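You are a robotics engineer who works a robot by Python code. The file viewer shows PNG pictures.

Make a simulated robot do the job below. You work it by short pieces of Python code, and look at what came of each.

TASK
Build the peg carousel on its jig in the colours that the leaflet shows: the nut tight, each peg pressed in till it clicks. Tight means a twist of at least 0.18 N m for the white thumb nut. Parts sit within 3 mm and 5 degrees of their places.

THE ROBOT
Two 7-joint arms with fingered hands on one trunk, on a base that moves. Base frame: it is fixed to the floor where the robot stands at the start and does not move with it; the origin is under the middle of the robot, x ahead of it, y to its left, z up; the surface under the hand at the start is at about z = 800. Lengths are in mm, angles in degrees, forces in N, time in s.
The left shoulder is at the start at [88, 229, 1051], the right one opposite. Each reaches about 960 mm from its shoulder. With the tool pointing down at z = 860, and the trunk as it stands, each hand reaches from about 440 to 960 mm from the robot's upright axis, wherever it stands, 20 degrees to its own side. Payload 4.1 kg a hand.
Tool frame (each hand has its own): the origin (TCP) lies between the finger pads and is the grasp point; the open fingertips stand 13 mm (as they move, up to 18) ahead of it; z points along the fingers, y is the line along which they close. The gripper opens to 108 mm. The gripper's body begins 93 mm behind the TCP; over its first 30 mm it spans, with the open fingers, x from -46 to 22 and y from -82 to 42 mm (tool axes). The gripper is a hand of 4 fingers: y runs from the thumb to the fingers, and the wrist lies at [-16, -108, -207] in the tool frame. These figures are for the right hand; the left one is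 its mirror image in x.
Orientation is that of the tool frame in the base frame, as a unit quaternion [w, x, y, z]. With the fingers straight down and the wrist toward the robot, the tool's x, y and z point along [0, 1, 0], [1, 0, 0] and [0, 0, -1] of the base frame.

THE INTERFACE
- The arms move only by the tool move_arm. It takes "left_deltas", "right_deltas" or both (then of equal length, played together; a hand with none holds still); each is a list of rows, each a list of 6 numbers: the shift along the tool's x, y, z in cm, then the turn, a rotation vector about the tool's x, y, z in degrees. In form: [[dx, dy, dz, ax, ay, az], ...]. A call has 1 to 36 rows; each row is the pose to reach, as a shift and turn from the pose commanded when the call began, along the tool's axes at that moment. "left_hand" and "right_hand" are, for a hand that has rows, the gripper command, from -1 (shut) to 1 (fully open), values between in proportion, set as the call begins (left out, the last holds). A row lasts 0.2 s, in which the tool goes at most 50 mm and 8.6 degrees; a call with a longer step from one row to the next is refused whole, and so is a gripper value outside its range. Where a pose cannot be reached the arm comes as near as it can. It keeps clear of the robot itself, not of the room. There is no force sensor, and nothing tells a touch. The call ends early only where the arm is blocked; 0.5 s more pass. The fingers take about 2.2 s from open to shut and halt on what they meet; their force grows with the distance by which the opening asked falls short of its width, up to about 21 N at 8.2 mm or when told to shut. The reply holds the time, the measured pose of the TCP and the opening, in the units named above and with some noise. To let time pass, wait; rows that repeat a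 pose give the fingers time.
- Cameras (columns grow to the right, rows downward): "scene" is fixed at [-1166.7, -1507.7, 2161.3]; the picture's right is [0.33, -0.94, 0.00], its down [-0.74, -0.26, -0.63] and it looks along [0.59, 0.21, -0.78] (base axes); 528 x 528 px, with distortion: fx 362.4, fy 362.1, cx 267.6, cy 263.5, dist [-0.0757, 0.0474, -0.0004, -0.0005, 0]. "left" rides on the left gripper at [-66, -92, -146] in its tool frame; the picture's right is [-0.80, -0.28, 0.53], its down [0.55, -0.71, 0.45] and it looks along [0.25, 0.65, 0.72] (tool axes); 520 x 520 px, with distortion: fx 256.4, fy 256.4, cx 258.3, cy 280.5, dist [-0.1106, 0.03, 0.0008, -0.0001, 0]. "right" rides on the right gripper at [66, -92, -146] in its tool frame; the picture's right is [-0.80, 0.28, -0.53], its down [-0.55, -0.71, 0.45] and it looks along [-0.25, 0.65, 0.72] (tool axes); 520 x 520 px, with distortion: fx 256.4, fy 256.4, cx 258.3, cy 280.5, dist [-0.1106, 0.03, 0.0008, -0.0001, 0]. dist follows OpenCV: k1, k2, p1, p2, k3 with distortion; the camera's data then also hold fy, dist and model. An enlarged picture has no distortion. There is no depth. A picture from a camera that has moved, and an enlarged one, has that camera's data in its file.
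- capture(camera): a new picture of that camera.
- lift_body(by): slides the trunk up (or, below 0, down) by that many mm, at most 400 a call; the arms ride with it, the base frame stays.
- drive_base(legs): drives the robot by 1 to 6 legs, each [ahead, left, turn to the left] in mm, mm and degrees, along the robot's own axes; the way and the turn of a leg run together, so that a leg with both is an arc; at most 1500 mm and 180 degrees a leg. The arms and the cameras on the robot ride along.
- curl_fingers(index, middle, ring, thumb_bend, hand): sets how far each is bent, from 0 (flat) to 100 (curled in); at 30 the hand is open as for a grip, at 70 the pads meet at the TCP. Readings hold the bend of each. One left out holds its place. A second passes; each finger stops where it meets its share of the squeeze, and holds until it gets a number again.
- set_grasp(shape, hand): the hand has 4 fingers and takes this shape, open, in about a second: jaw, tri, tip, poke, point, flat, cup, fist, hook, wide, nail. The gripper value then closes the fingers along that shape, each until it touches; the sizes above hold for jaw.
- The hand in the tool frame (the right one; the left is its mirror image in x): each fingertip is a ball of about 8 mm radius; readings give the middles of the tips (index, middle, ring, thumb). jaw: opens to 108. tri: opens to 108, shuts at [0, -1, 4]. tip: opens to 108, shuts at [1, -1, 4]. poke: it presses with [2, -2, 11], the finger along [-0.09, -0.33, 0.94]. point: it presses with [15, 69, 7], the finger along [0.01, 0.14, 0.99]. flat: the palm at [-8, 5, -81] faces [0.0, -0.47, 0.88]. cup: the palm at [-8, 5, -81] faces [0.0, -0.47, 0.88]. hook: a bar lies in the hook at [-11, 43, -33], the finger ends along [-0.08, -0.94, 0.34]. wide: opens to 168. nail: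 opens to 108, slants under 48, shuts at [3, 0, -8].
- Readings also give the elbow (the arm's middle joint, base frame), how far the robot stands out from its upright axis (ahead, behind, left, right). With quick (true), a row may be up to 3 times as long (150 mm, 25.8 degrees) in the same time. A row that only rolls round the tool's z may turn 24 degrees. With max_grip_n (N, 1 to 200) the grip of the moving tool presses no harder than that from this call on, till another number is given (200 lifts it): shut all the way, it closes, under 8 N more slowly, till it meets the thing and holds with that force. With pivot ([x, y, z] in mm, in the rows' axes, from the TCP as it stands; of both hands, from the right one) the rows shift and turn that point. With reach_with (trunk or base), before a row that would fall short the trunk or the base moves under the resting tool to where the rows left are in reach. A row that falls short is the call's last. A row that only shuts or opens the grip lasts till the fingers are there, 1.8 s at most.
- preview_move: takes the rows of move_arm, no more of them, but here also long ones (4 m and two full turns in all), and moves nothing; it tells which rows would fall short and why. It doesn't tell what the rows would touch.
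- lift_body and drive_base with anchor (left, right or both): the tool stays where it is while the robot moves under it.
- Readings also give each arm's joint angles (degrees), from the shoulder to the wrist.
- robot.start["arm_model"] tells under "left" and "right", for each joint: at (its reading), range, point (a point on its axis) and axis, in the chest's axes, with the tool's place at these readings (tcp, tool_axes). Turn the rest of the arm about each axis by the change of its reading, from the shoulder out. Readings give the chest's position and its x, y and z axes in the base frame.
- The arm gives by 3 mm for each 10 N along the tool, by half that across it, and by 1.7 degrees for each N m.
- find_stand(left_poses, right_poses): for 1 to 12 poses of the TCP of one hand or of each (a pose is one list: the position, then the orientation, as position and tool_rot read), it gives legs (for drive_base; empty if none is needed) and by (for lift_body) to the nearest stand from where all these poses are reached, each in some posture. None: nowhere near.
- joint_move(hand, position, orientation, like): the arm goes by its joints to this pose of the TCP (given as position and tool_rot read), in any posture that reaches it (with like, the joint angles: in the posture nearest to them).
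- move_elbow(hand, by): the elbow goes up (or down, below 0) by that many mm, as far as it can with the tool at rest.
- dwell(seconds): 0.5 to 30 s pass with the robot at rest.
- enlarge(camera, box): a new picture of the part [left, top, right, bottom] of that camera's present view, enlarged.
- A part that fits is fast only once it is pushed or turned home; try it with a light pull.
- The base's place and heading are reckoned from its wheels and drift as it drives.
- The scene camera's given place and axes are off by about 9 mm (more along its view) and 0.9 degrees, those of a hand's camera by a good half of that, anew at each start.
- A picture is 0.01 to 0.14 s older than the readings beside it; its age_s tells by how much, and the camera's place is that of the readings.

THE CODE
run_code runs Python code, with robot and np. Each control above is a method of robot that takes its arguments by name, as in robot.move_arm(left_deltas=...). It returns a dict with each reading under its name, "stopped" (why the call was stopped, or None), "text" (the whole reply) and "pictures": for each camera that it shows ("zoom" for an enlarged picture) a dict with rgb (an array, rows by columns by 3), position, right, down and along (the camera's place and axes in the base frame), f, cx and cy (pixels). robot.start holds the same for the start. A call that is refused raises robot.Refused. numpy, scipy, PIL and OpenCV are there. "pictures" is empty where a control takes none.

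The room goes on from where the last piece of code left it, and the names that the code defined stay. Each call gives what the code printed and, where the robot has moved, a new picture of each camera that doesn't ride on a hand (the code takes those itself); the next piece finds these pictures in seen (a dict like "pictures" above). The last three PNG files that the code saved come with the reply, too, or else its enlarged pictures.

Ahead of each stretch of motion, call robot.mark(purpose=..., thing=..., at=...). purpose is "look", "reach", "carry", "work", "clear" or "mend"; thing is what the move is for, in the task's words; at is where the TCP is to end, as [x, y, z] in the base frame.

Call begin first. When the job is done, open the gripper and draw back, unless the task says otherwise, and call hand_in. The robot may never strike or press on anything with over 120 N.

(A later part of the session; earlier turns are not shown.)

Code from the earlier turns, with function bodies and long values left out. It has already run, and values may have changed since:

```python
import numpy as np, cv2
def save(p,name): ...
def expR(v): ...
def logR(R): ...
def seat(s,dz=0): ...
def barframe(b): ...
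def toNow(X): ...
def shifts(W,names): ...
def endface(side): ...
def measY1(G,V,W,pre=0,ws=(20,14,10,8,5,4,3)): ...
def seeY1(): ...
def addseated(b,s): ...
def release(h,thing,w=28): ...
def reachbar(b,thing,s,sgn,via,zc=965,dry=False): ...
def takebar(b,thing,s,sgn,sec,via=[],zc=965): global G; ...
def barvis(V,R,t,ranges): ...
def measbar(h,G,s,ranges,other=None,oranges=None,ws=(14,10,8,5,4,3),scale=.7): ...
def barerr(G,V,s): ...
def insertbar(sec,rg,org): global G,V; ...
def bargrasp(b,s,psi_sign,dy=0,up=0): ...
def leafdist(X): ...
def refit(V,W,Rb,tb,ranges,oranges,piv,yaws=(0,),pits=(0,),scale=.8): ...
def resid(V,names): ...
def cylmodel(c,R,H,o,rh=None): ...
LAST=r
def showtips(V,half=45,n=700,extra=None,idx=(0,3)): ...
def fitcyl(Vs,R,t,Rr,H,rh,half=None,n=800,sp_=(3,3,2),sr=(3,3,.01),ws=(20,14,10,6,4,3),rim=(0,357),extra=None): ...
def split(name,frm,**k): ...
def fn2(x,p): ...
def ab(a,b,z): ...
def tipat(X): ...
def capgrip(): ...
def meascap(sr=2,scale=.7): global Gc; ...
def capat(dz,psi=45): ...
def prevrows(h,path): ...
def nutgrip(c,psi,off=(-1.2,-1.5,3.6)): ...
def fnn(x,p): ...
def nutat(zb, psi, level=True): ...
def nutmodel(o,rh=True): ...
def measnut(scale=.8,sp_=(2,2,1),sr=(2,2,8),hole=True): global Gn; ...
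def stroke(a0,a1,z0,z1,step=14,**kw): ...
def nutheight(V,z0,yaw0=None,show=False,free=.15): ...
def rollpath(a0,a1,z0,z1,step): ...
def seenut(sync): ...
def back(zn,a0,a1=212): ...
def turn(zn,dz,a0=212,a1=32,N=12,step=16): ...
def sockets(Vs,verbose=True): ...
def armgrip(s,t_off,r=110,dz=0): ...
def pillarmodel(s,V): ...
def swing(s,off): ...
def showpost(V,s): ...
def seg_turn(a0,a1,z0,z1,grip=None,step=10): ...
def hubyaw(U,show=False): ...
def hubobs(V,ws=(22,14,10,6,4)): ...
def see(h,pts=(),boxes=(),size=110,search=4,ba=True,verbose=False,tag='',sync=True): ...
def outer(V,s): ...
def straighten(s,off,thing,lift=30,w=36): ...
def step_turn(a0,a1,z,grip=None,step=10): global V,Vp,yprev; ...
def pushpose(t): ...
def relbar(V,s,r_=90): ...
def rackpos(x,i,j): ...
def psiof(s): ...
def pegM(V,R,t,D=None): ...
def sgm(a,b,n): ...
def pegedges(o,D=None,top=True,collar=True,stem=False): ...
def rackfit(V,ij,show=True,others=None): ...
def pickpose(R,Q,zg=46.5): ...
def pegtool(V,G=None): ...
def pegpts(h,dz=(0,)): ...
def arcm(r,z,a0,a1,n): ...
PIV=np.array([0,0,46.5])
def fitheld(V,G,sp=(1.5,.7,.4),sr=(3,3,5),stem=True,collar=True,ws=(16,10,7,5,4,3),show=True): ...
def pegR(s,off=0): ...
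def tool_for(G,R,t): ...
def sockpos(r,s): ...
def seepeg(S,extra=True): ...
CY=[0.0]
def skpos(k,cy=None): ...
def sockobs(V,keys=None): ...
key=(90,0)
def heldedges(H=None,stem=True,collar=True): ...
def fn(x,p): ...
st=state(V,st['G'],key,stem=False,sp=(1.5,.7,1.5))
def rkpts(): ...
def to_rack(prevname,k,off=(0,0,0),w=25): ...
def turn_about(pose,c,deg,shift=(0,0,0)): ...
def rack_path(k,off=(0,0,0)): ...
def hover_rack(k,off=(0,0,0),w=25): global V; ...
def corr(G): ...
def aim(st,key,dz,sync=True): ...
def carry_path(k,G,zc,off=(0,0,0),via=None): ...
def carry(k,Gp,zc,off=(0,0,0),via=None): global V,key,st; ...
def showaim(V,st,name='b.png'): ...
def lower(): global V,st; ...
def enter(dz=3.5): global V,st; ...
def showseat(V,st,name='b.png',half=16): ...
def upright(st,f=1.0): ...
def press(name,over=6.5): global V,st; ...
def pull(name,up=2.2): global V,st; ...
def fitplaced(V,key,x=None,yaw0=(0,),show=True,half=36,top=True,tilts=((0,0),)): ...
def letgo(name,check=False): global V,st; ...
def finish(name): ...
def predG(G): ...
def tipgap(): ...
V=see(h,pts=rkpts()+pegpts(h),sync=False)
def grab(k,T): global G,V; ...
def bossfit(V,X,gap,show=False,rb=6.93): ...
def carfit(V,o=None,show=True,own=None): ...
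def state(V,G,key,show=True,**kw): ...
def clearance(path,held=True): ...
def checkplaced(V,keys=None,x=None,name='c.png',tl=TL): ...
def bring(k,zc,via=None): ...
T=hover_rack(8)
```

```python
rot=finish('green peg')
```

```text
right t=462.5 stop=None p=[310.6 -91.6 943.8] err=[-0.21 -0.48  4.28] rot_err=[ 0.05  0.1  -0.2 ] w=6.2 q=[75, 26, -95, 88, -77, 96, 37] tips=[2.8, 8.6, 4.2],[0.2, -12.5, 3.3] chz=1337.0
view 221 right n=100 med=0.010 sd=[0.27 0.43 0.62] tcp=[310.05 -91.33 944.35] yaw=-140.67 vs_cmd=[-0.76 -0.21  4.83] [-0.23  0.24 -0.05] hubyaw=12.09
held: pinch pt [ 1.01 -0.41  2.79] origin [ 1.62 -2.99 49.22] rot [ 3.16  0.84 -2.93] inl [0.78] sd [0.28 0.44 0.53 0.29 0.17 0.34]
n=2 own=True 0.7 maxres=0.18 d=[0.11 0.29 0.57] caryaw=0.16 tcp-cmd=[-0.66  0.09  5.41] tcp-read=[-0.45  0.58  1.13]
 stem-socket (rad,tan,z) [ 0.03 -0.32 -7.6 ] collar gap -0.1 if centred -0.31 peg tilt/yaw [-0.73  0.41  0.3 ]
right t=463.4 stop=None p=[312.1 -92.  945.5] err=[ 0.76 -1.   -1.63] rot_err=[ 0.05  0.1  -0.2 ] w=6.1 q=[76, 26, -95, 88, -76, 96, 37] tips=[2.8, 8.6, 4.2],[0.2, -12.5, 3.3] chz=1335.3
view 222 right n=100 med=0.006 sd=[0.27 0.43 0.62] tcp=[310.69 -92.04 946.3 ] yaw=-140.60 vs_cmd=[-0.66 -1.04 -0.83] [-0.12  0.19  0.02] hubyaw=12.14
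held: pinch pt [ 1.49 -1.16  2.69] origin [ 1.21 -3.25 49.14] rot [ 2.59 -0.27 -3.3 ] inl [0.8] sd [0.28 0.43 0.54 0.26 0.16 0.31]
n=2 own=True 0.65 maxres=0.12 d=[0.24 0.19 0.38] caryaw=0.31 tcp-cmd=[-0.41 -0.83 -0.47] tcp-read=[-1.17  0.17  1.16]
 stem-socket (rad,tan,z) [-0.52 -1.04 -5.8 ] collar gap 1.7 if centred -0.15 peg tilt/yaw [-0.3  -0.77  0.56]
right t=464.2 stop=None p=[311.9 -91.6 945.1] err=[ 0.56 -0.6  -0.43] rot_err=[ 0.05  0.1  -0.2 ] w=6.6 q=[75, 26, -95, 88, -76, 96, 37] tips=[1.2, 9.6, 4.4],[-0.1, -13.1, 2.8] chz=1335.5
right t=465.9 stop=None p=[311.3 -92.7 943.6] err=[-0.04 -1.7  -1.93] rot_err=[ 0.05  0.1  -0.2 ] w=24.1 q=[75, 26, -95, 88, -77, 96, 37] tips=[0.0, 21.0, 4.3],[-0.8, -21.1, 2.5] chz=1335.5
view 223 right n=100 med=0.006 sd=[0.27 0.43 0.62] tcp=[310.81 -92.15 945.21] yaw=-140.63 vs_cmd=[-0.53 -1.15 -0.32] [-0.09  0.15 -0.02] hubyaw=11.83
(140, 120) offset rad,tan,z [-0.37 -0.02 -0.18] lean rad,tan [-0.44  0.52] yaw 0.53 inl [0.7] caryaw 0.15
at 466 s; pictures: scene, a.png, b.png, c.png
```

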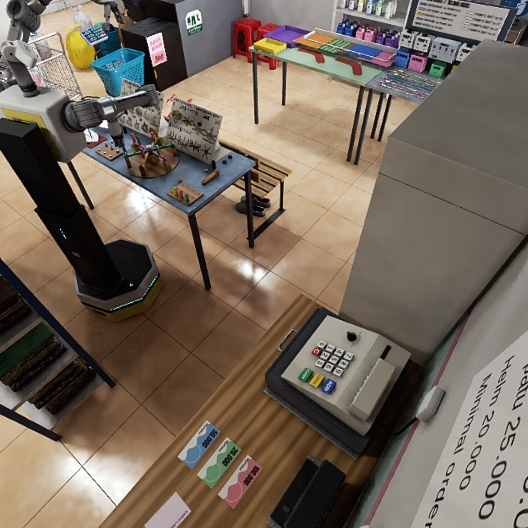

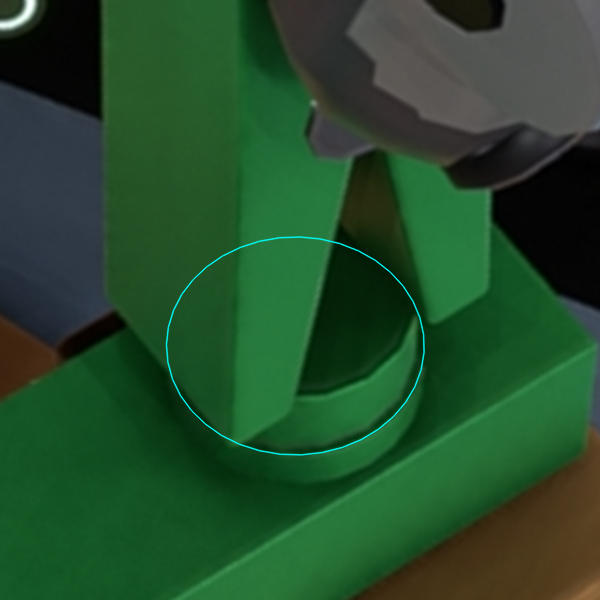

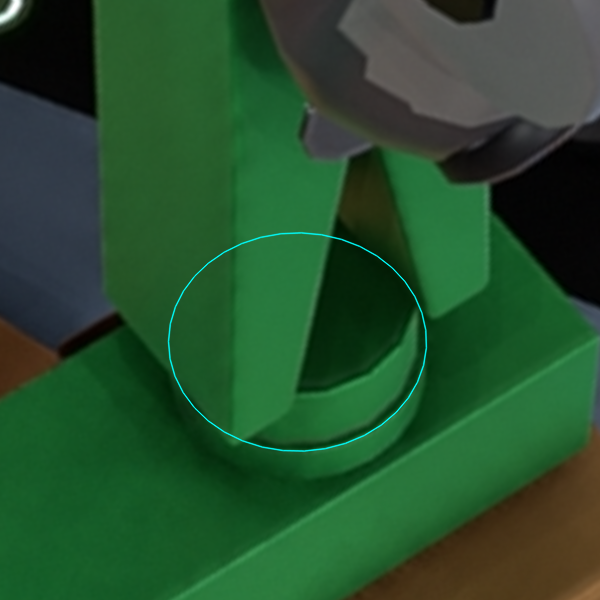

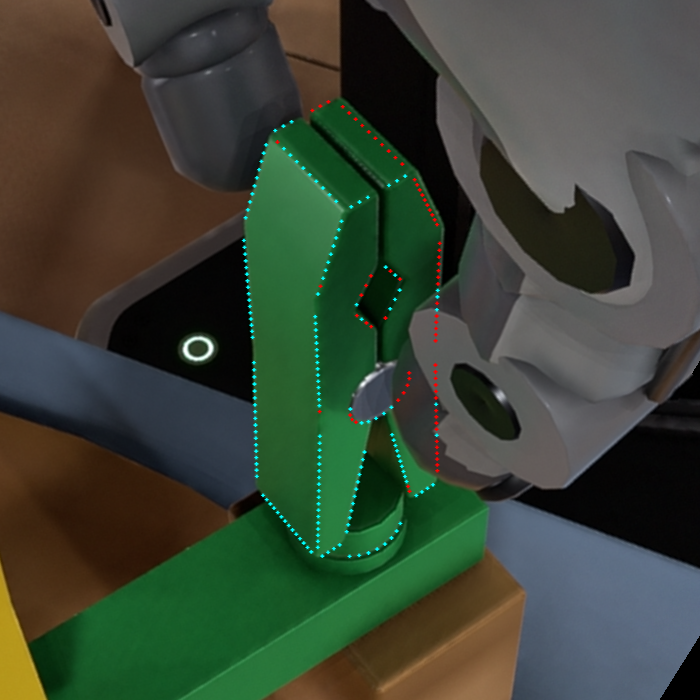

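```python
_=checkplaced(V,[(90,120),(90,180),(90,240),(90,60)],name='b.png')
T=hover_rack(9);G=grab(9,T)
```

```text
(90, 120) offset rad,tan,z [-0.5  -0.48  0.8 ] lean rad,tan [ 0.09 -0.15] yaw 0.01 inl [0.82] caryaw 0.11
(90, 180) offset rad,tan,z [-0.2  -0.    0.29] lean rad,tan [-1.33 -0.5 ] yaw -1.68 inl [0.87] caryaw 0.09
(90, 240) offset rad,tan,z [-0.11  0.24  0.5 ] lean rad,tan [-0.95 -0.16] yaw 1.46 inl [0.95] caryaw 0.07
(90, 60) offset rad,tan,z [ 0.06 -0.06  0.89] lean rad,tan [-0.48 -0.09] yaw 0.55 inl [0.84] caryaw 0.08
right t=469.5 stop=None p=[ 149.9 -506.5  894.1] err=[-1.28 -0.57 -2.9 ] rot_err=[ 0.07 -0.09 -0.19] w=24.1 q=[45, 92, -98, 104, -72, 66, 26] tips=[0.0, 21.0, 4.3],[-0.8, -21.1, 2.5] chz=1340.4
view 224 right n=0 med=-1.000 sd=[0.7 0.7 0.7] tcp=[ 149.2  -505.96  894.89] yaw=161.84 vs_cmd=[-1.98 -0.03 -2.11] [-0.03  0.02  0.04] hubyaw=0.00
rack [(2, 1), (2, 2), (2, 3)] off [0.66 0.09 0.64] sd [0.19 0.16 0.34] own [-0.01 -0.03 -0.01  0.04  0.46] inl [0.9  0.85 0.91]
move [  2.33   1.09 -30.44] yaw 162.27
right t=470.7 stop=None p=[ 153.8 -505.6  865.7] err=[ 2.26 -0.74  1.26] rot_err=[0.09 0.07 0.01] w=24.1 q=[45, 88, -101, 100, -71, 63, 25] tips=[0.0, 21.0, 4.3],[-0.8, -21.1, 2.5] chz=1339.4
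view 225 right n=0 med=-1.000 sd=[0.7 0.7 0.7] tcp=[ 153.15 -504.88  866.21] yaw=162.27 vs_cmd=[ 1.61 -0.02  1.76] [0.09 0.17 0.01] hubyaw=0.00
rack [(2, 1), (2, 2), (2, 3)] off [0.79 0.11 0.87] sd [0.2  0.16 0.3 ] own [ 0.07  0.07 -0.02  0.06  0.53] inl [0.81 0.83 0.91]
pinch point in tool [1.22 0.76 4.84]
right t=472.6 stop=None p=[ 153.4 -505.8  865.6] err=[ 1.86 -0.94  1.16] rot_err=[0.12 0.23 0.01] w=6.6 q=[45, 88, -101, 100, -71, 63, 25] tips=[2.3, 8.0, 3.9],[-0.1, -12.9, 2.7] chz=1339.4
view 226 right n=0 med=-1.000 sd=[0.7 0.7 0.7] tcp=[ 152.72 -504.98  866.1 ] yaw=162.28 vs_cmd=[ 1.19 -0.12  1.65] [0.09 0.22 0.01] hubyaw=0.00
held: pinch pt [0.21 1.05 4.78] origin [ 1.38 -0.41 51.25] rot [ 1.77  1.49 -2.98] inl [0.72] sd [0.13 0.2  0.23 0.21 0.17 0.37]
at 473 s; pictures: scene, b.png, a.png
```

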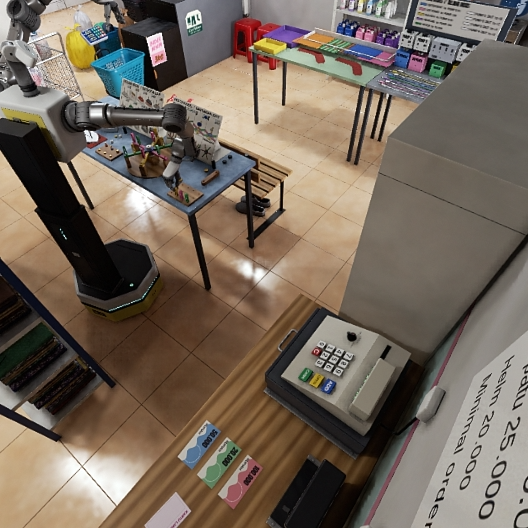

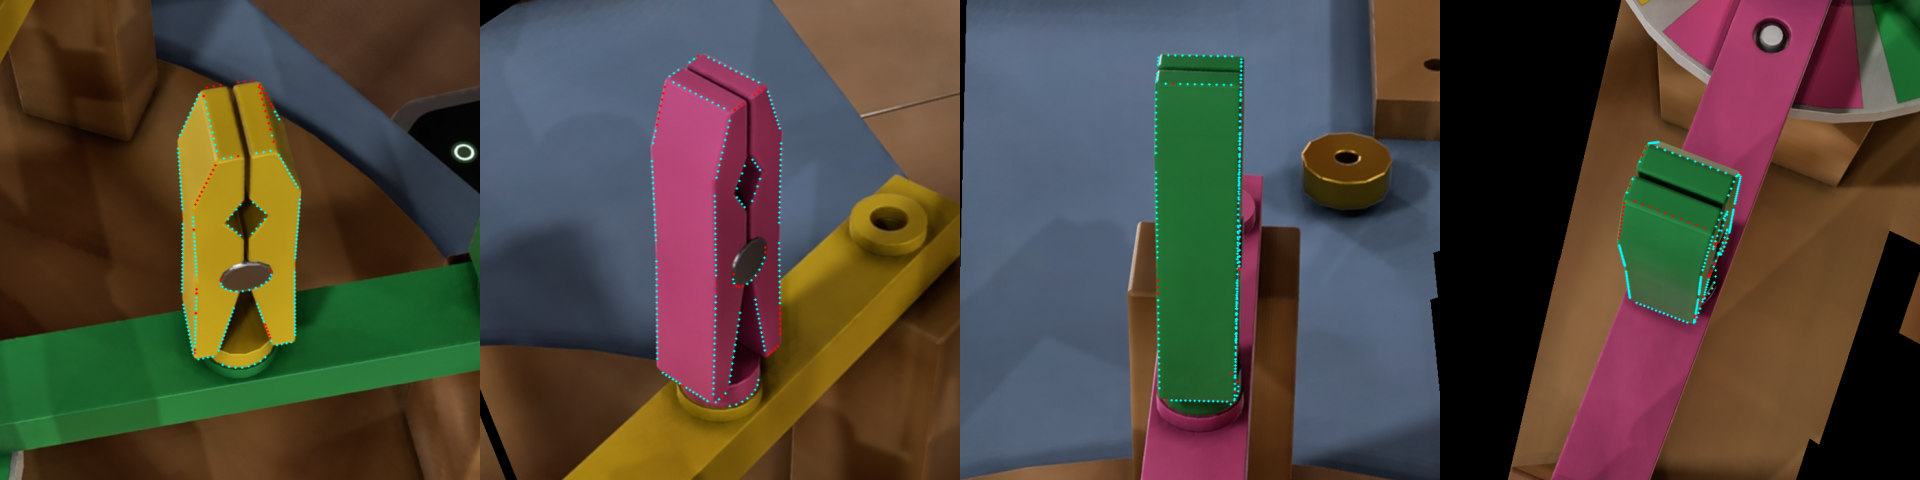

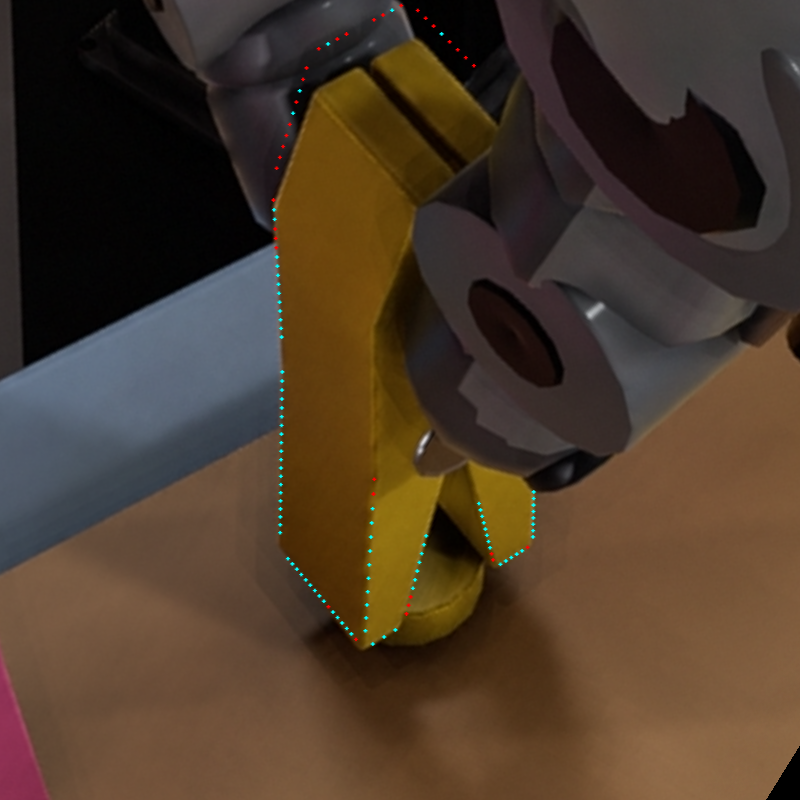

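```python
fitheld1=fitheld if 'fitheld1' not in globals() else fitheld1
def fitheld(V,G,show=True,**kw):
    best=None
    for a in(0,-2.5,2.5):
      for mode in((0,) if a==0 else(0,1)):
        R=expR(np.radians([a,0,0]))@G[0]
        t=G[1] if mode==0 else G[1]+G[0]@PIV-R@PIV
        o=fitheld1(V,(R,t),show=False,**kw);sc=o[3]['good'].mean()-(.02 if a else 0)
        if best is None or sc>best[0]:best=(sc,o)
      if a==0 and best[0]>.84:break
    Gn=best[1][0]
    if show:print('held: pinch pt',(Gn[1]+Gn[0]@PIV).round(2),'origin',Gn[1].round(2),'rot',np.degrees(logR(Gn[0]@np.diag([1.,-1,-1]))).round(2),'inl',round(best[0],2))
    return best[1]
G,R,t,p=fitheld(V,(np.diag([1.,-1,-1]),np.array([1.22,0.0,51.34])),sp=(1,1,.25),stem=False,collar=False);save(p,'a.png')
```

```text
held: pinch pt [ 0.77 -0.01  4.8 ] origin [ 1.3  -0.19 51.3 ] rot [ 0.2   0.66 -2.69] inl 0.77
at 473 s; pictures: a.png
```

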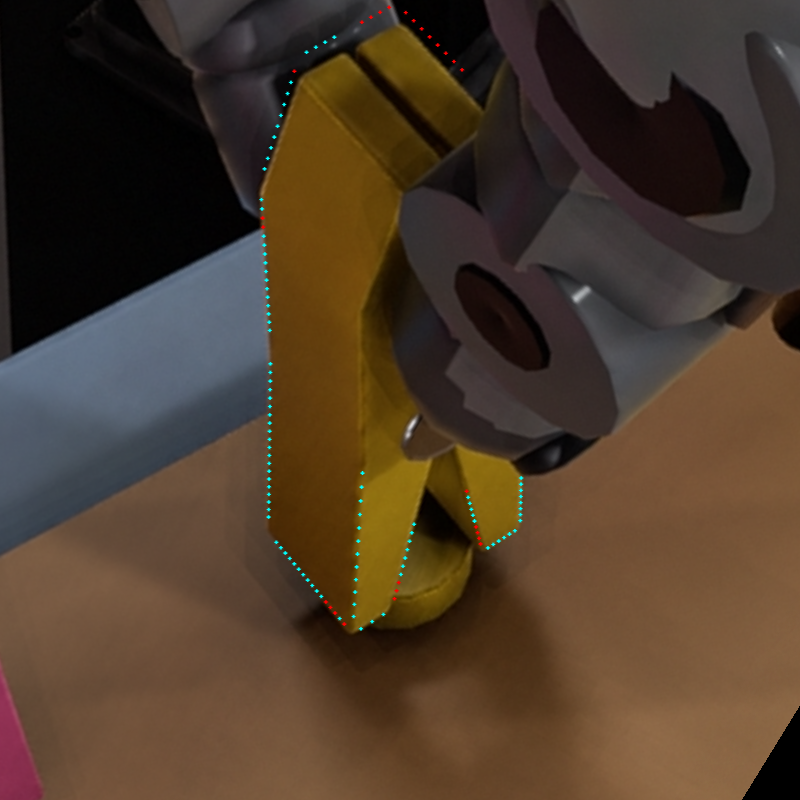

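```python
R0_=expR(np.radians([-1.8,-0.5,-3]))@np.diag([1.,-1,-1])
G,R,t,p=fitheld(V,(R0_,np.array([1.3,-0.2,51.3])),sp=(1,1,.25),stem=False,collar=False);save(p,'a.png')
```

```text
held: pinch pt [ 0.78 -0.03  4.77] origin [ 1.3  -0.18 51.26] rot [ 0.17  0.65 -2.77] inl 0.77
at 473 s; pictures: a.png
```

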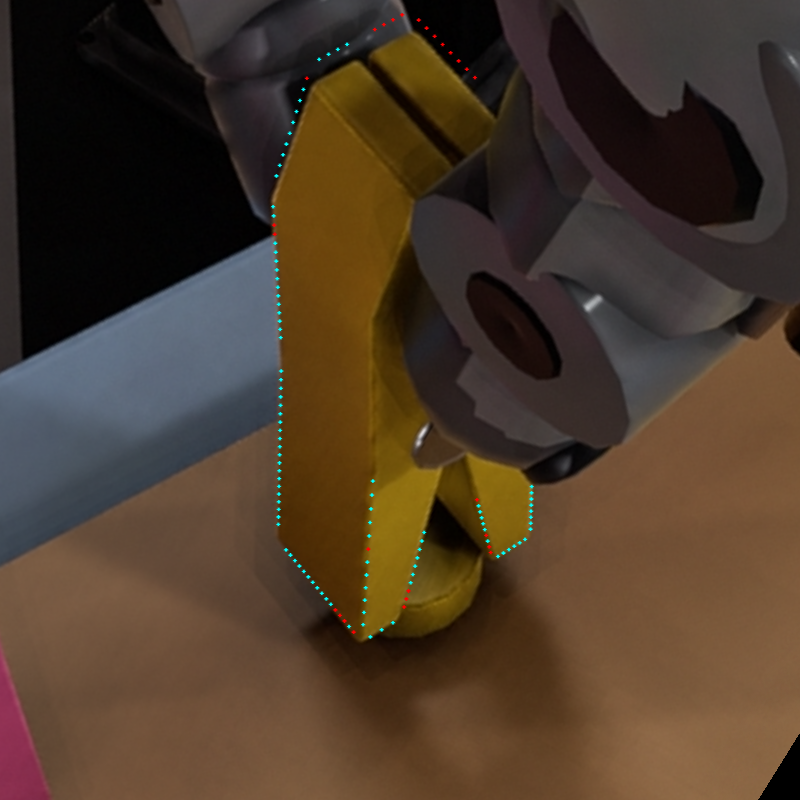

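```python
R0_=expR(np.radians([-1.4,-0.3,-3]))@np.diag([1.,-1,-1])
G,R,t,p=fitheld(V,(R0_,np.array([1.3,-0.2,51.3])),sp=(1,1,.25),stem=False,collar=False,ws=(6,5,4,3));save(p,'b.png')
path=carry_path(9,predG(G),985);print(clearance(path));assert clearance(path)[0]>10
carry(9,predG(G),985);print(LAST['right_elbow'],sorted(st['o']))
```

```text
held: pinch pt [ 1.44 -1.17  4.78] origin [ 1.22  0.   51.26] rot [-1.44 -0.3  -2.28] inl 0.74
(np.float64(25.1), (2, 2), [152.0, -505.0, 923.0])
right t=475.9 stop=None p=[ 271.6 -224.9  969.4] err=[ 2.43 -0.27  1.45] rot_err=[ 0.29  0.15 -0.18] w=6.6 q=[61, 76, -96, 120, -68, 33, 111] tips=[2.3, 8.0, 3.9],[-0.1, -12.9, 2.7] chz=1338.6
view 227 right n=101 med=0.047 sd=[0.36 0.39 0.53] tcp=[ 270.76 -224.72  969.9 ] yaw=100.30 vs_cmd=[ 1.6  -0.09  1.95] [ 0.25  0.26 -0.1 ] hubyaw=11.60
held: pinch pt [ 1.6  -1.41  4.69] origin [ 1.29 -1.32 51.19] rot [-0.11 -0.38 -1.78] inl 0.9
n=1 own=True None maxres=0.01 d=[-0.1  -0.46  0.29] caryaw=-0.13 tcp-cmd=[ 1.48 -0.57  2.22] tcp-read=[-0.96 -0.3   0.77]
 stem-socket (rad,tan,z) [-0.76  1.34 15.81] collar gap 23.31 if centred 21.95 peg tilt/yaw [-0.27 -0.41  0.4 ]
[185.1, -594.9, 1336.1] [(140, 180)]
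at 476 s; pictures: scene, b.png, a.png, c.png
```

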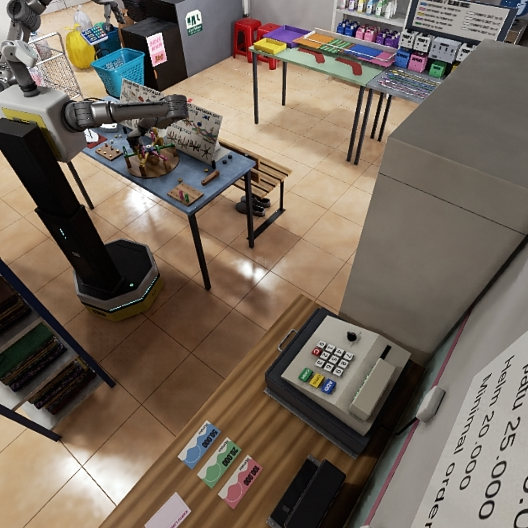

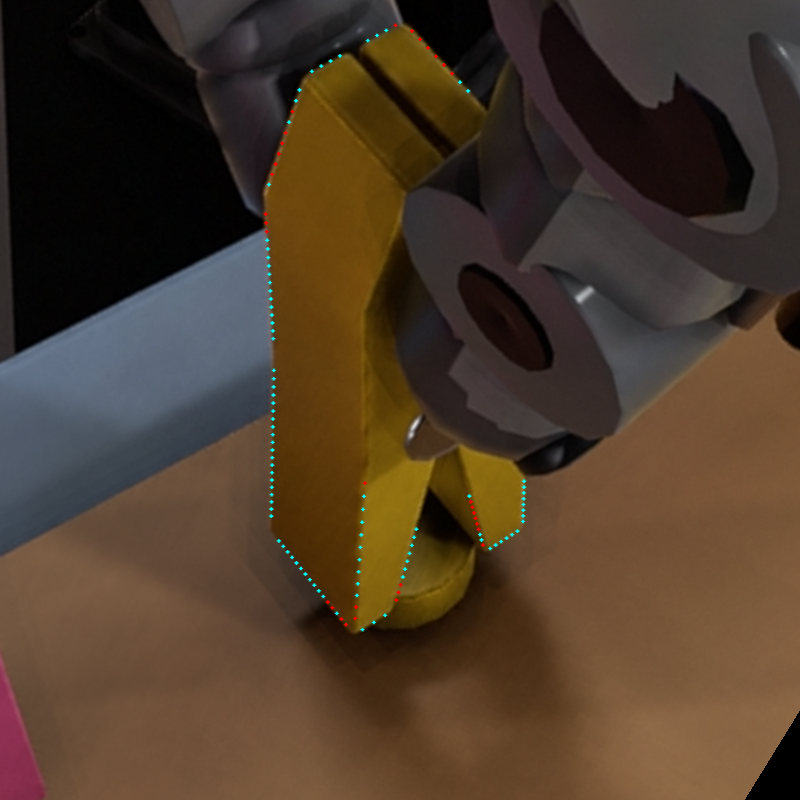

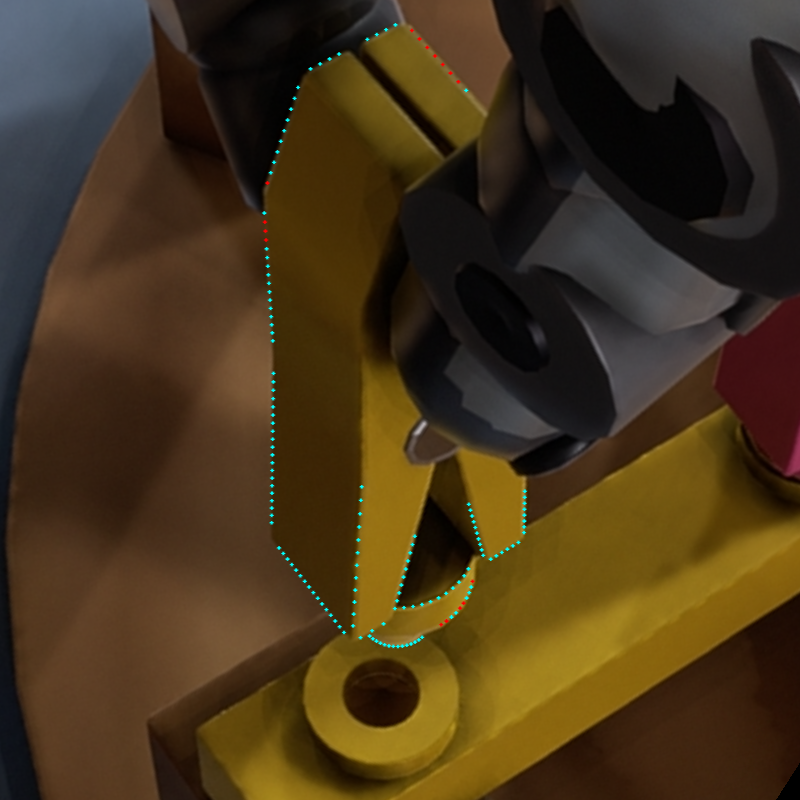

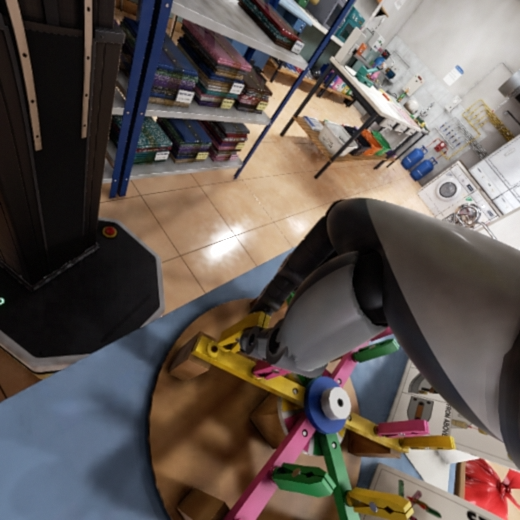

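```python
lower();assert key in st['o'];enter()
```

```text
right t=477.0 stop=None p=[ 269.4 -224.5  957.1] err=[ 0.21 -0.63 -1.27] rot_err=[ 0.03 -0.02  0.09] w=6.6 q=[61, 75, -98, 119, -69, 31, 111] tips=[2.3, 8.0, 3.9],[-0.1, -12.9, 2.7] chz=1338.5
view 228 right n=101 med=0.075 sd=[0.38 0.39 0.52] tcp=[ 268.7  -223.7   958.41] yaw=100.05 vs_cmd=[-0.48  0.17  0.04] [0.15 0.18 0.16] hubyaw=11.64
held: pinch pt [ 1.56 -1.44  4.63] origin [ 1.32 -1.38 51.13] rot [-0.08 -0.3  -1.73] inl 0.94
n=1 own=True 0.89 maxres=0.00 d=[ 0.06 -0.3   0.36] caryaw=-0.12 tcp-cmd=[-0.43 -0.13  0.4 ] tcp-read=[-0.64  0.49  1.66]
 stem-socket (rad,tan,z) [ 0.64 -0.11  4.45] collar gap 11.95 if centred 11.44 peg tilt/yaw [-0.15 -0.24  0.09]
right t=478.1 stop=None p=[ 271.3 -223.7  951.1] err=[2.16 0.19 0.79] rot_err=[-0.08 -0.52  0.03] w=6.7 q=[61, 74, -98, 118, -70, 30, 111] tips=[2.3, 8.0, 3.9],[-0.1, -12.9, 2.7] chz=1338.4
view 229 right n=101 med=0.105 sd=[0.4  0.4  0.52] tcp=[ 269.7  -222.78  951.85] yaw=100.11 vs_cmd=[0.56 1.11 1.54] [-0.15 -0.34  0.16] hubyaw=11.70
held: pinch pt [ 1.51 -1.22  4.37] origin [ 2.4  -2.11 50.86] rot [ 1.07  1.11 -1.67] inl 0.93
n=1 own=True 0.89 maxres=0.00 d=[ 0.15 -0.28  0.39] caryaw=-0.10 tcp-cmd=[0.72 0.84 1.92] tcp-read=[-1.44  0.65  1.14]
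 stem-socket (rad,tan,z) [ 0.08  0.34 -1.8 ] collar gap 5.7 if centred 5.21 peg tilt/yaw [ 1.34 -1.12  0.08]
at 478 s; pictures: scene, a.png, b.png
```

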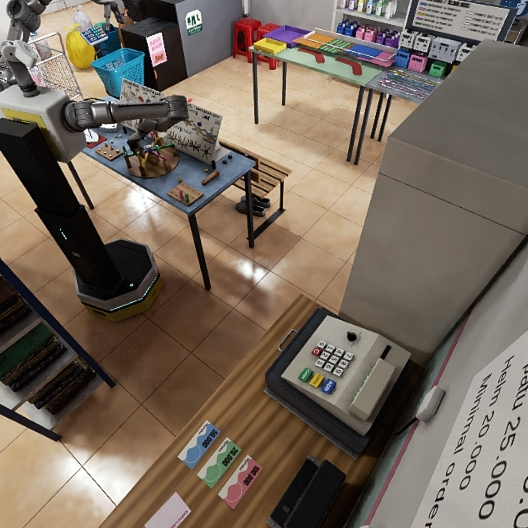

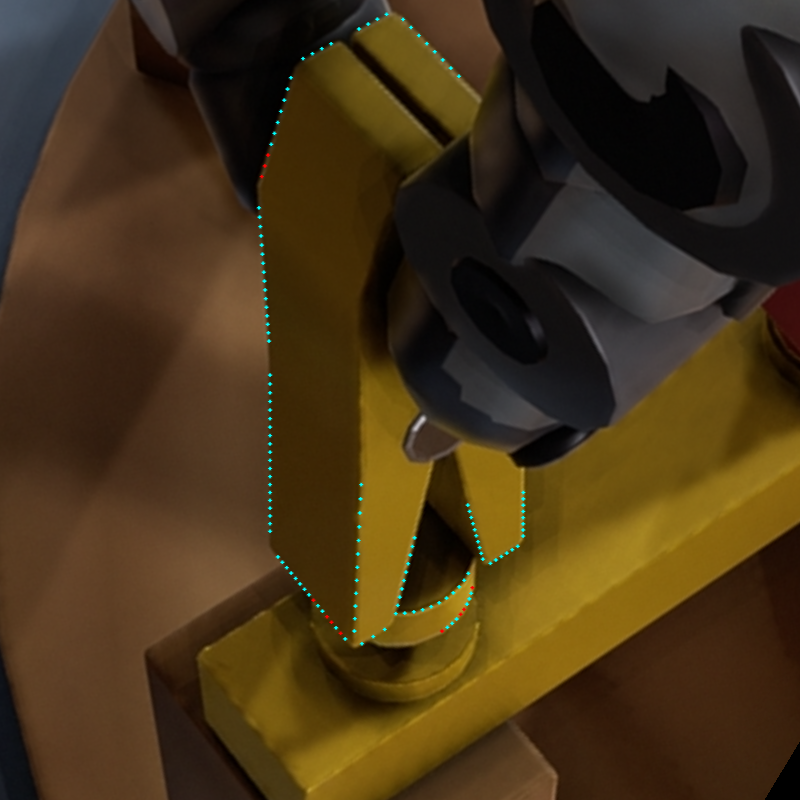

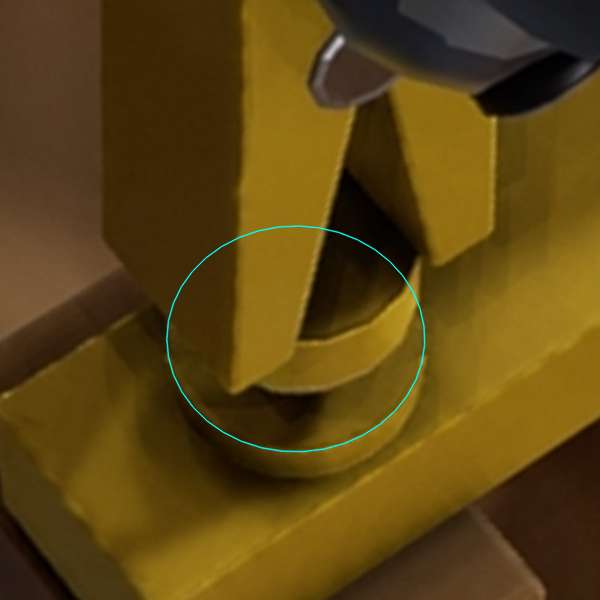

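```python
rot=finish('yellow peg')
```

```text
right t=479.4 stop=None p=[ 269.8 -224.1  943.7] err=[1.19 0.79 3.17] rot_err=[-0.08 -0.52 -0.09] w=7.1 q=[60, 74, -98, 118, -70, 30, 110] tips=[2.3, 8.0, 3.9],[-0.1, -12.9, 2.7] chz=1337.9
view 230 right n=101 med=0.097 sd=[0.4  0.4  0.51] tcp=[ 269.18 -222.87  945.69] yaw=100.02 vs_cmd=[0.57 2.02 5.16] [-0.19 -0.39  0.07] hubyaw=11.70
held: pinch pt [ 1.63 -1.31  3.53] origin [ 2.04 -1.96 50.02] rot [ 0.8   0.52 -1.77] inl 0.94
n=1 own=True 0.67 maxres=0.01 d=[ 0.08 -0.35  0.35] caryaw=-0.17 tcp-cmd=[0.65 1.67 5.51] tcp-read=[-0.54  0.88  2.34]
 stem-socket (rad,tan,z) [ 0.23  0.44 -7.17] collar gap 0.33 if centred -0.27 peg tilt/yaw [ 1.13 -0.49  0.16]
right t=480.3 stop=None p=[ 269.7 -224.4  947. ] err=[ 1.25  1.27 -1.24] rot_err=[-0.09 -0.41  0.03] w=6.7 q=[60, 74, -98, 118, -70, 30, 110] tips=[2.3, 8.0, 3.9],[-0.1, -12.9, 2.7] chz=1337.2
view 231 right n=101 med=0.102 sd=[0.4  0.4  0.51] tcp=[ 268.8  -224.74  947.49] yaw=100.07 vs_cmd=[ 0.35  0.93 -0.75] [-0.12 -0.3   0.11] hubyaw=11.93
held: pinch pt [ 1.81 -1.73  3.95] origin [ 1.72 -1.7  50.45] rot [-0.04 -0.1  -1.98] inl 0.95
n=1 own=True 0.67 maxres=0.02 d=[ 0.06 -0.17  0.41] caryaw=0.07 tcp-cmd=[ 0.4   0.77 -0.33] tcp-read=[-0.84 -0.5   0.91]
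 stem-socket (rad,tan,z) [ 0.64  0.92 -5.73] collar gap 1.77 if centred -0.16 peg tilt/yaw [0.21 0.08 0.17]
right t=481.2 stop=None p=[ 269.6 -224.6  946.7] err=[1.15 1.07 0.06] rot_err=[-0.09 -0.41  0.03] w=7.7 q=[60, 74, -98, 118, -70, 30, 110] tips=[2.3, 8.0, 3.9],[0.2, -14.0, 2.9] chz=1337.3
right t=482.9 stop=None p=[ 270.2 -225.5  945.3] err=[ 1.75  0.17 -1.34] rot_err=[-0.09 -0.41  0.03] w=26.2 q=[60, 74, -98, 118, -70, 30, 110] tips=[1.2, 20.5, 4.2],[-1.0, -21.4, 3.4] chz=1337.3
view 232 right n=101 med=0.071 sd=[0.4  0.4  0.51] tcp=[ 268.68 -224.99  946.77] yaw=100.05 vs_cmd=[0.23 0.68 0.13] [-0.09 -0.31  0.1 ] hubyaw=12.17
(140, 180) offset rad,tan,z [-0.12  0.67 -0.27] lean rad,tan [-0.24 -0.17] yaw 0.43 inl [0.79] caryaw 0.07
at 483 s; pictures: scene, a.png, b.png, c.png
```

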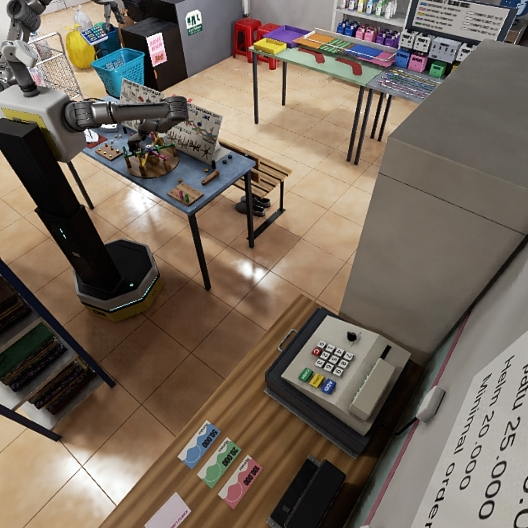

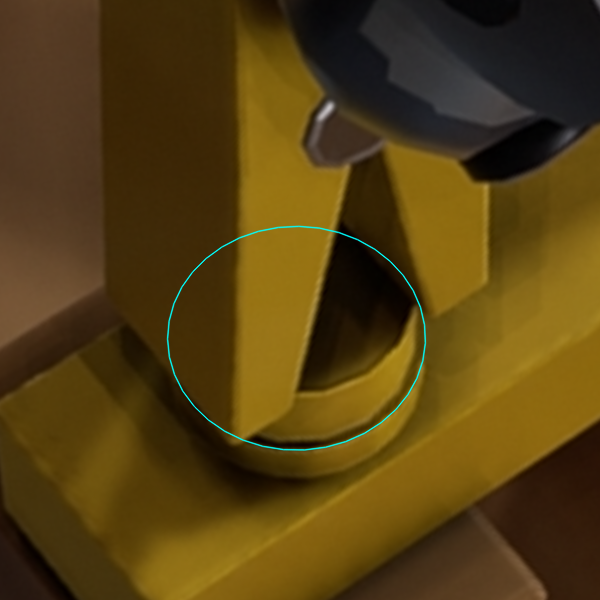

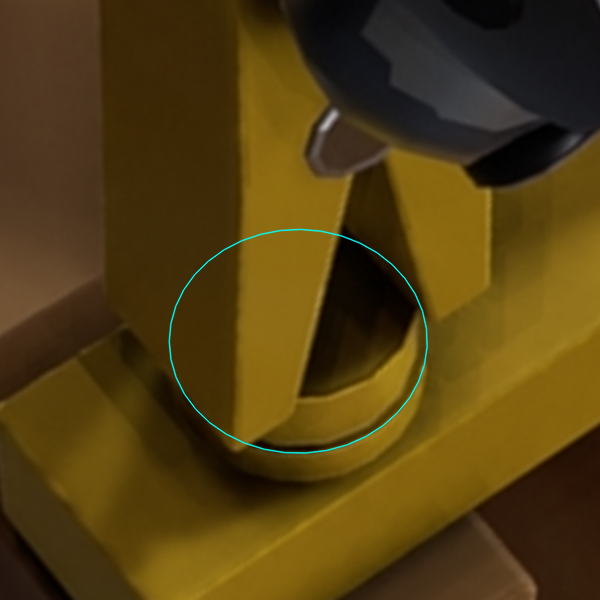

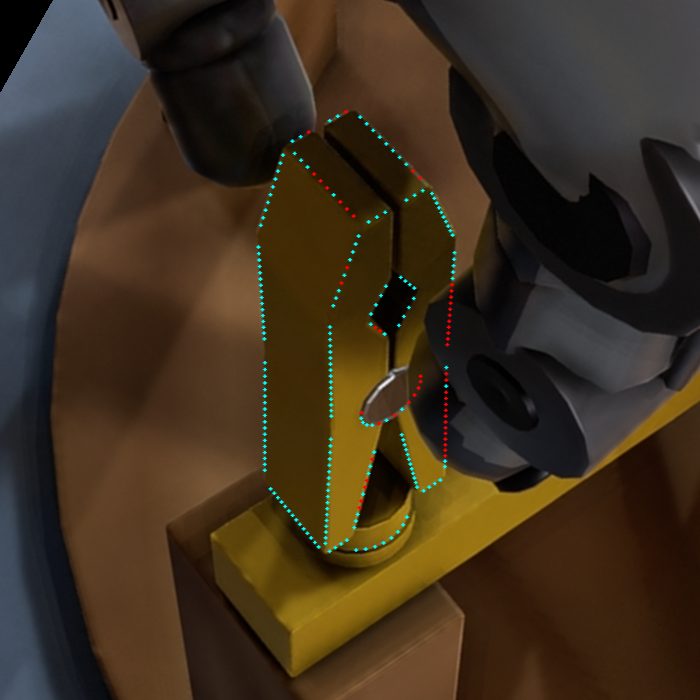

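```python
CY[0]=0.3
T=hover_rack(10);G=grab(10,T)
```

```text
right t=486.0 stop=None p=[ 139.1 -546.8  893.5] err=[ 1.64  0.89 -3.5 ] rot_err=[ 0.04 -0.25 -0.19] w=26.2 q=[44, 95, -99, 100, -70, 65, 19] tips=[1.2, 20.5, 4.2],[-1.0, -21.4, 3.4] chz=1340.0
view 233 right n=0 med=-1.000 sd=[0.7 0.7 0.7] tcp=[ 138.33 -546.7   895.56] yaw=161.71 vs_cmd=[ 0.87  0.99 -1.44] [-0.02 -0.08 -0.09] hubyaw=0.00
rack [(2, 2), (2, 3)] off [0.2  0.28 0.27] sd [0.23 0.22 0.41] own [ 0.07  0.08  0.05 -0.01  0.54] inl [0.86 0.83]
move [ -0.94   0.43 -31.49] yaw 162.35
right t=487.3 stop=None p=[ 137.2 -545.9  865. ] err=[-0.19  0.37  0.93] rot_err=[ 0.04 -0.25 -0.33] w=26.2 q=[41, 91, -100, 97, -70, 63, 18] tips=[1.2, 20.5, 4.2],[-1.0, -21.4, 3.4] chz=1340.0
view 234 right n=0 med=-1.000 sd=[0.7 0.7 0.7] tcp=[ 136.47 -546.3   865.12] yaw=162.29 vs_cmd=[-0.93 -0.03  1.05] [-0.13 -0.17 -0.06] hubyaw=0.00
rack [(2, 2), (2, 3)] off [0.04 0.42 0.67] sd [0.23 0.21 0.37] own [ 0.04  0.07 -0.04  0.01  0.9 ] inl [0.8  0.85]
pinch point in tool [ 0.54 -1.32  3.95]
right t=489.4 stop=None p=[ 137.2 -546.1  865.1] err=[-0.19  0.17  1.03] rot_err=[ 0.04 -0.25 -0.33] w=8.6 q=[41, 91, -100, 97, -70, 63, 18] tips=[0.5, 10.5, 3.8],[0.9, -12.1, 1.8] chz=1340.0
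view 235 right n=0 med=-1.000 sd=[0.7 0.7 0.7] tcp=[ 136.46 -546.41  865.21] yaw=162.29 vs_cmd=[-0.93 -0.14  1.15] [-0.15 -0.15 -0.06] hubyaw=0.00
held: pinch pt [0.52 0.23 3.95] origin [ 0.07 -1.27 50.42] rot [ 1.86 -0.53 -1.6 ] inl 0.84
at 489 s; pictures: scene, a.png
```

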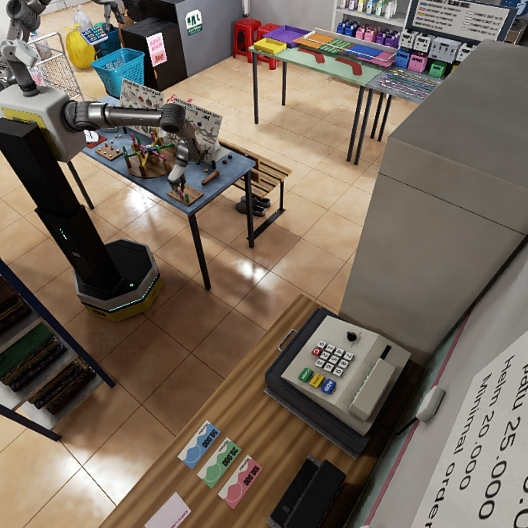

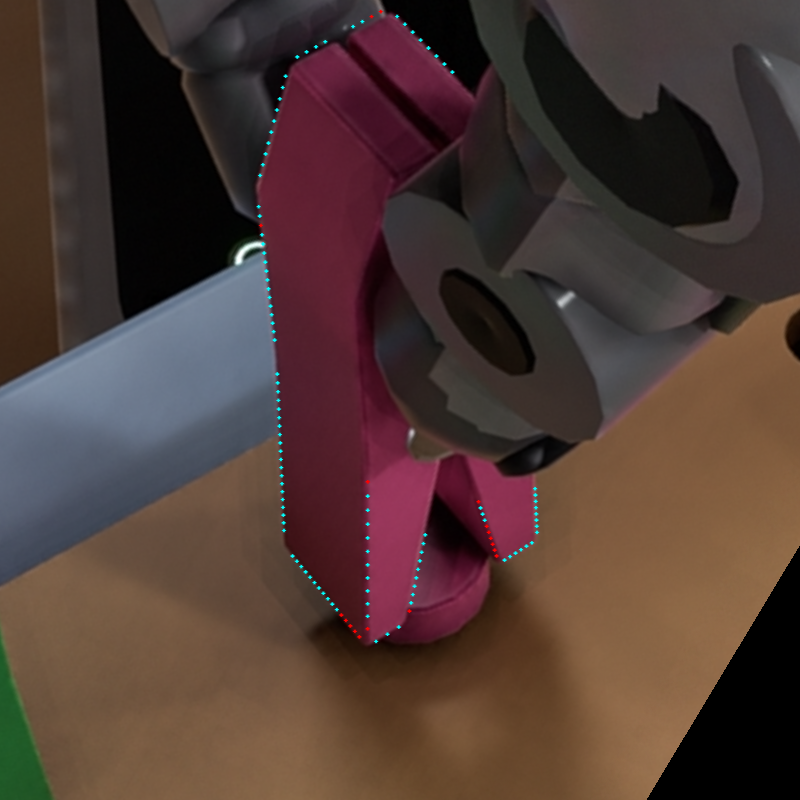

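```python
def predG(G):
    w=np.degrees(logR(G[0]@np.diag([1.,-1,-1])));R=expR(np.radians([np.clip(2.0-w[0],0,1.3),-0.2,0.4]))@G[0];pp=G[1]+G[0]@PIV;return R,pp-R@PIV
bring(10,982)
```

```text
(np.float64(25.3), (2, 3), [137.0, -546.0, 925.0])
right t=492.3 stop=None p=[ 360.3 -329.3  967.1] err=[-1.02 -0.73 -0.04] rot_err=[-0.43 -0.08 -0.21] w=8.6 q=[66, 65, -92, 88, -61, 84, 47] tips=[0.5, 10.5, 3.8],[0.9, -10.6, 1.7] chz=1339.6
view 236 right n=100 med=0.021 sd=[0.32 0.54 0.55] tcp=[ 360.09 -328.9   968.09] yaw=160.78 vs_cmd=[-1.23 -0.33  0.95] [-0.44  0.   -0.1 ] hubyaw=12.34
held: pinch pt [ 0.98 -0.22  3.87] origin [ 0.1  -1.87 50.33] rot [ 2.03 -1.08 -0.65] inl 0.89
n=1 own=True None maxres=0.01 d=[ 0.01 -0.45  0.37] caryaw=0.46 tcp-cmd=[-1.23 -0.79  1.32] tcp-read=[-0.21 -0.06  1.37]
 stem-socket (rad,tan,z) [ 1.7  -0.71 14.9 ] collar gap 22.4 if centred 21.7 peg tilt/yaw [ 0.17 -0.07 -0.8 ]
[248.5, -547.9, 1317.0] [(140, 240)]
right t=493.2 stop=None p=[ 361.9 -328.1  956.5] err=[ 0.49 -0.01 -1.07] rot_err=[-0.   -0.15 -0.16] w=8.6 q=[65, 64, -92, 87, -61, 84, 46] tips=[0.5, 10.5, 3.8],[0.9, -10.6, 1.7] chz=1339.6
view 237 right n=100 med=0.022 sd=[0.32 0.54 0.54] tcp=[ 361.81 -327.9   957.7 ] yaw=161.63 vs_cmd=[0.4  0.19 0.13] [-0.01 -0.13  0.05] hubyaw=12.34
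held: pinch pt [ 0.99 -0.26  3.84] origin [ 0.1  -1.92 50.3 ] rot [ 2.05 -1.09 -0.67] inl 0.93
n=1 own=True 0.82 maxres=0.00 d=[ 0.08 -0.35  0.37] caryaw=0.48 tcp-cmd=[ 0.48 -0.15  0.5 ] tcp-read=[-0.01 -0.14  1.57]
 stem-socket (rad,tan,z) [-0.04  0.63  4.54] collar gap 12.04 if centred 11.12 peg tilt/yaw [0.15 0.04 0.04]
at 493 s; pictures: scene, c.png, a.png, b.png
```

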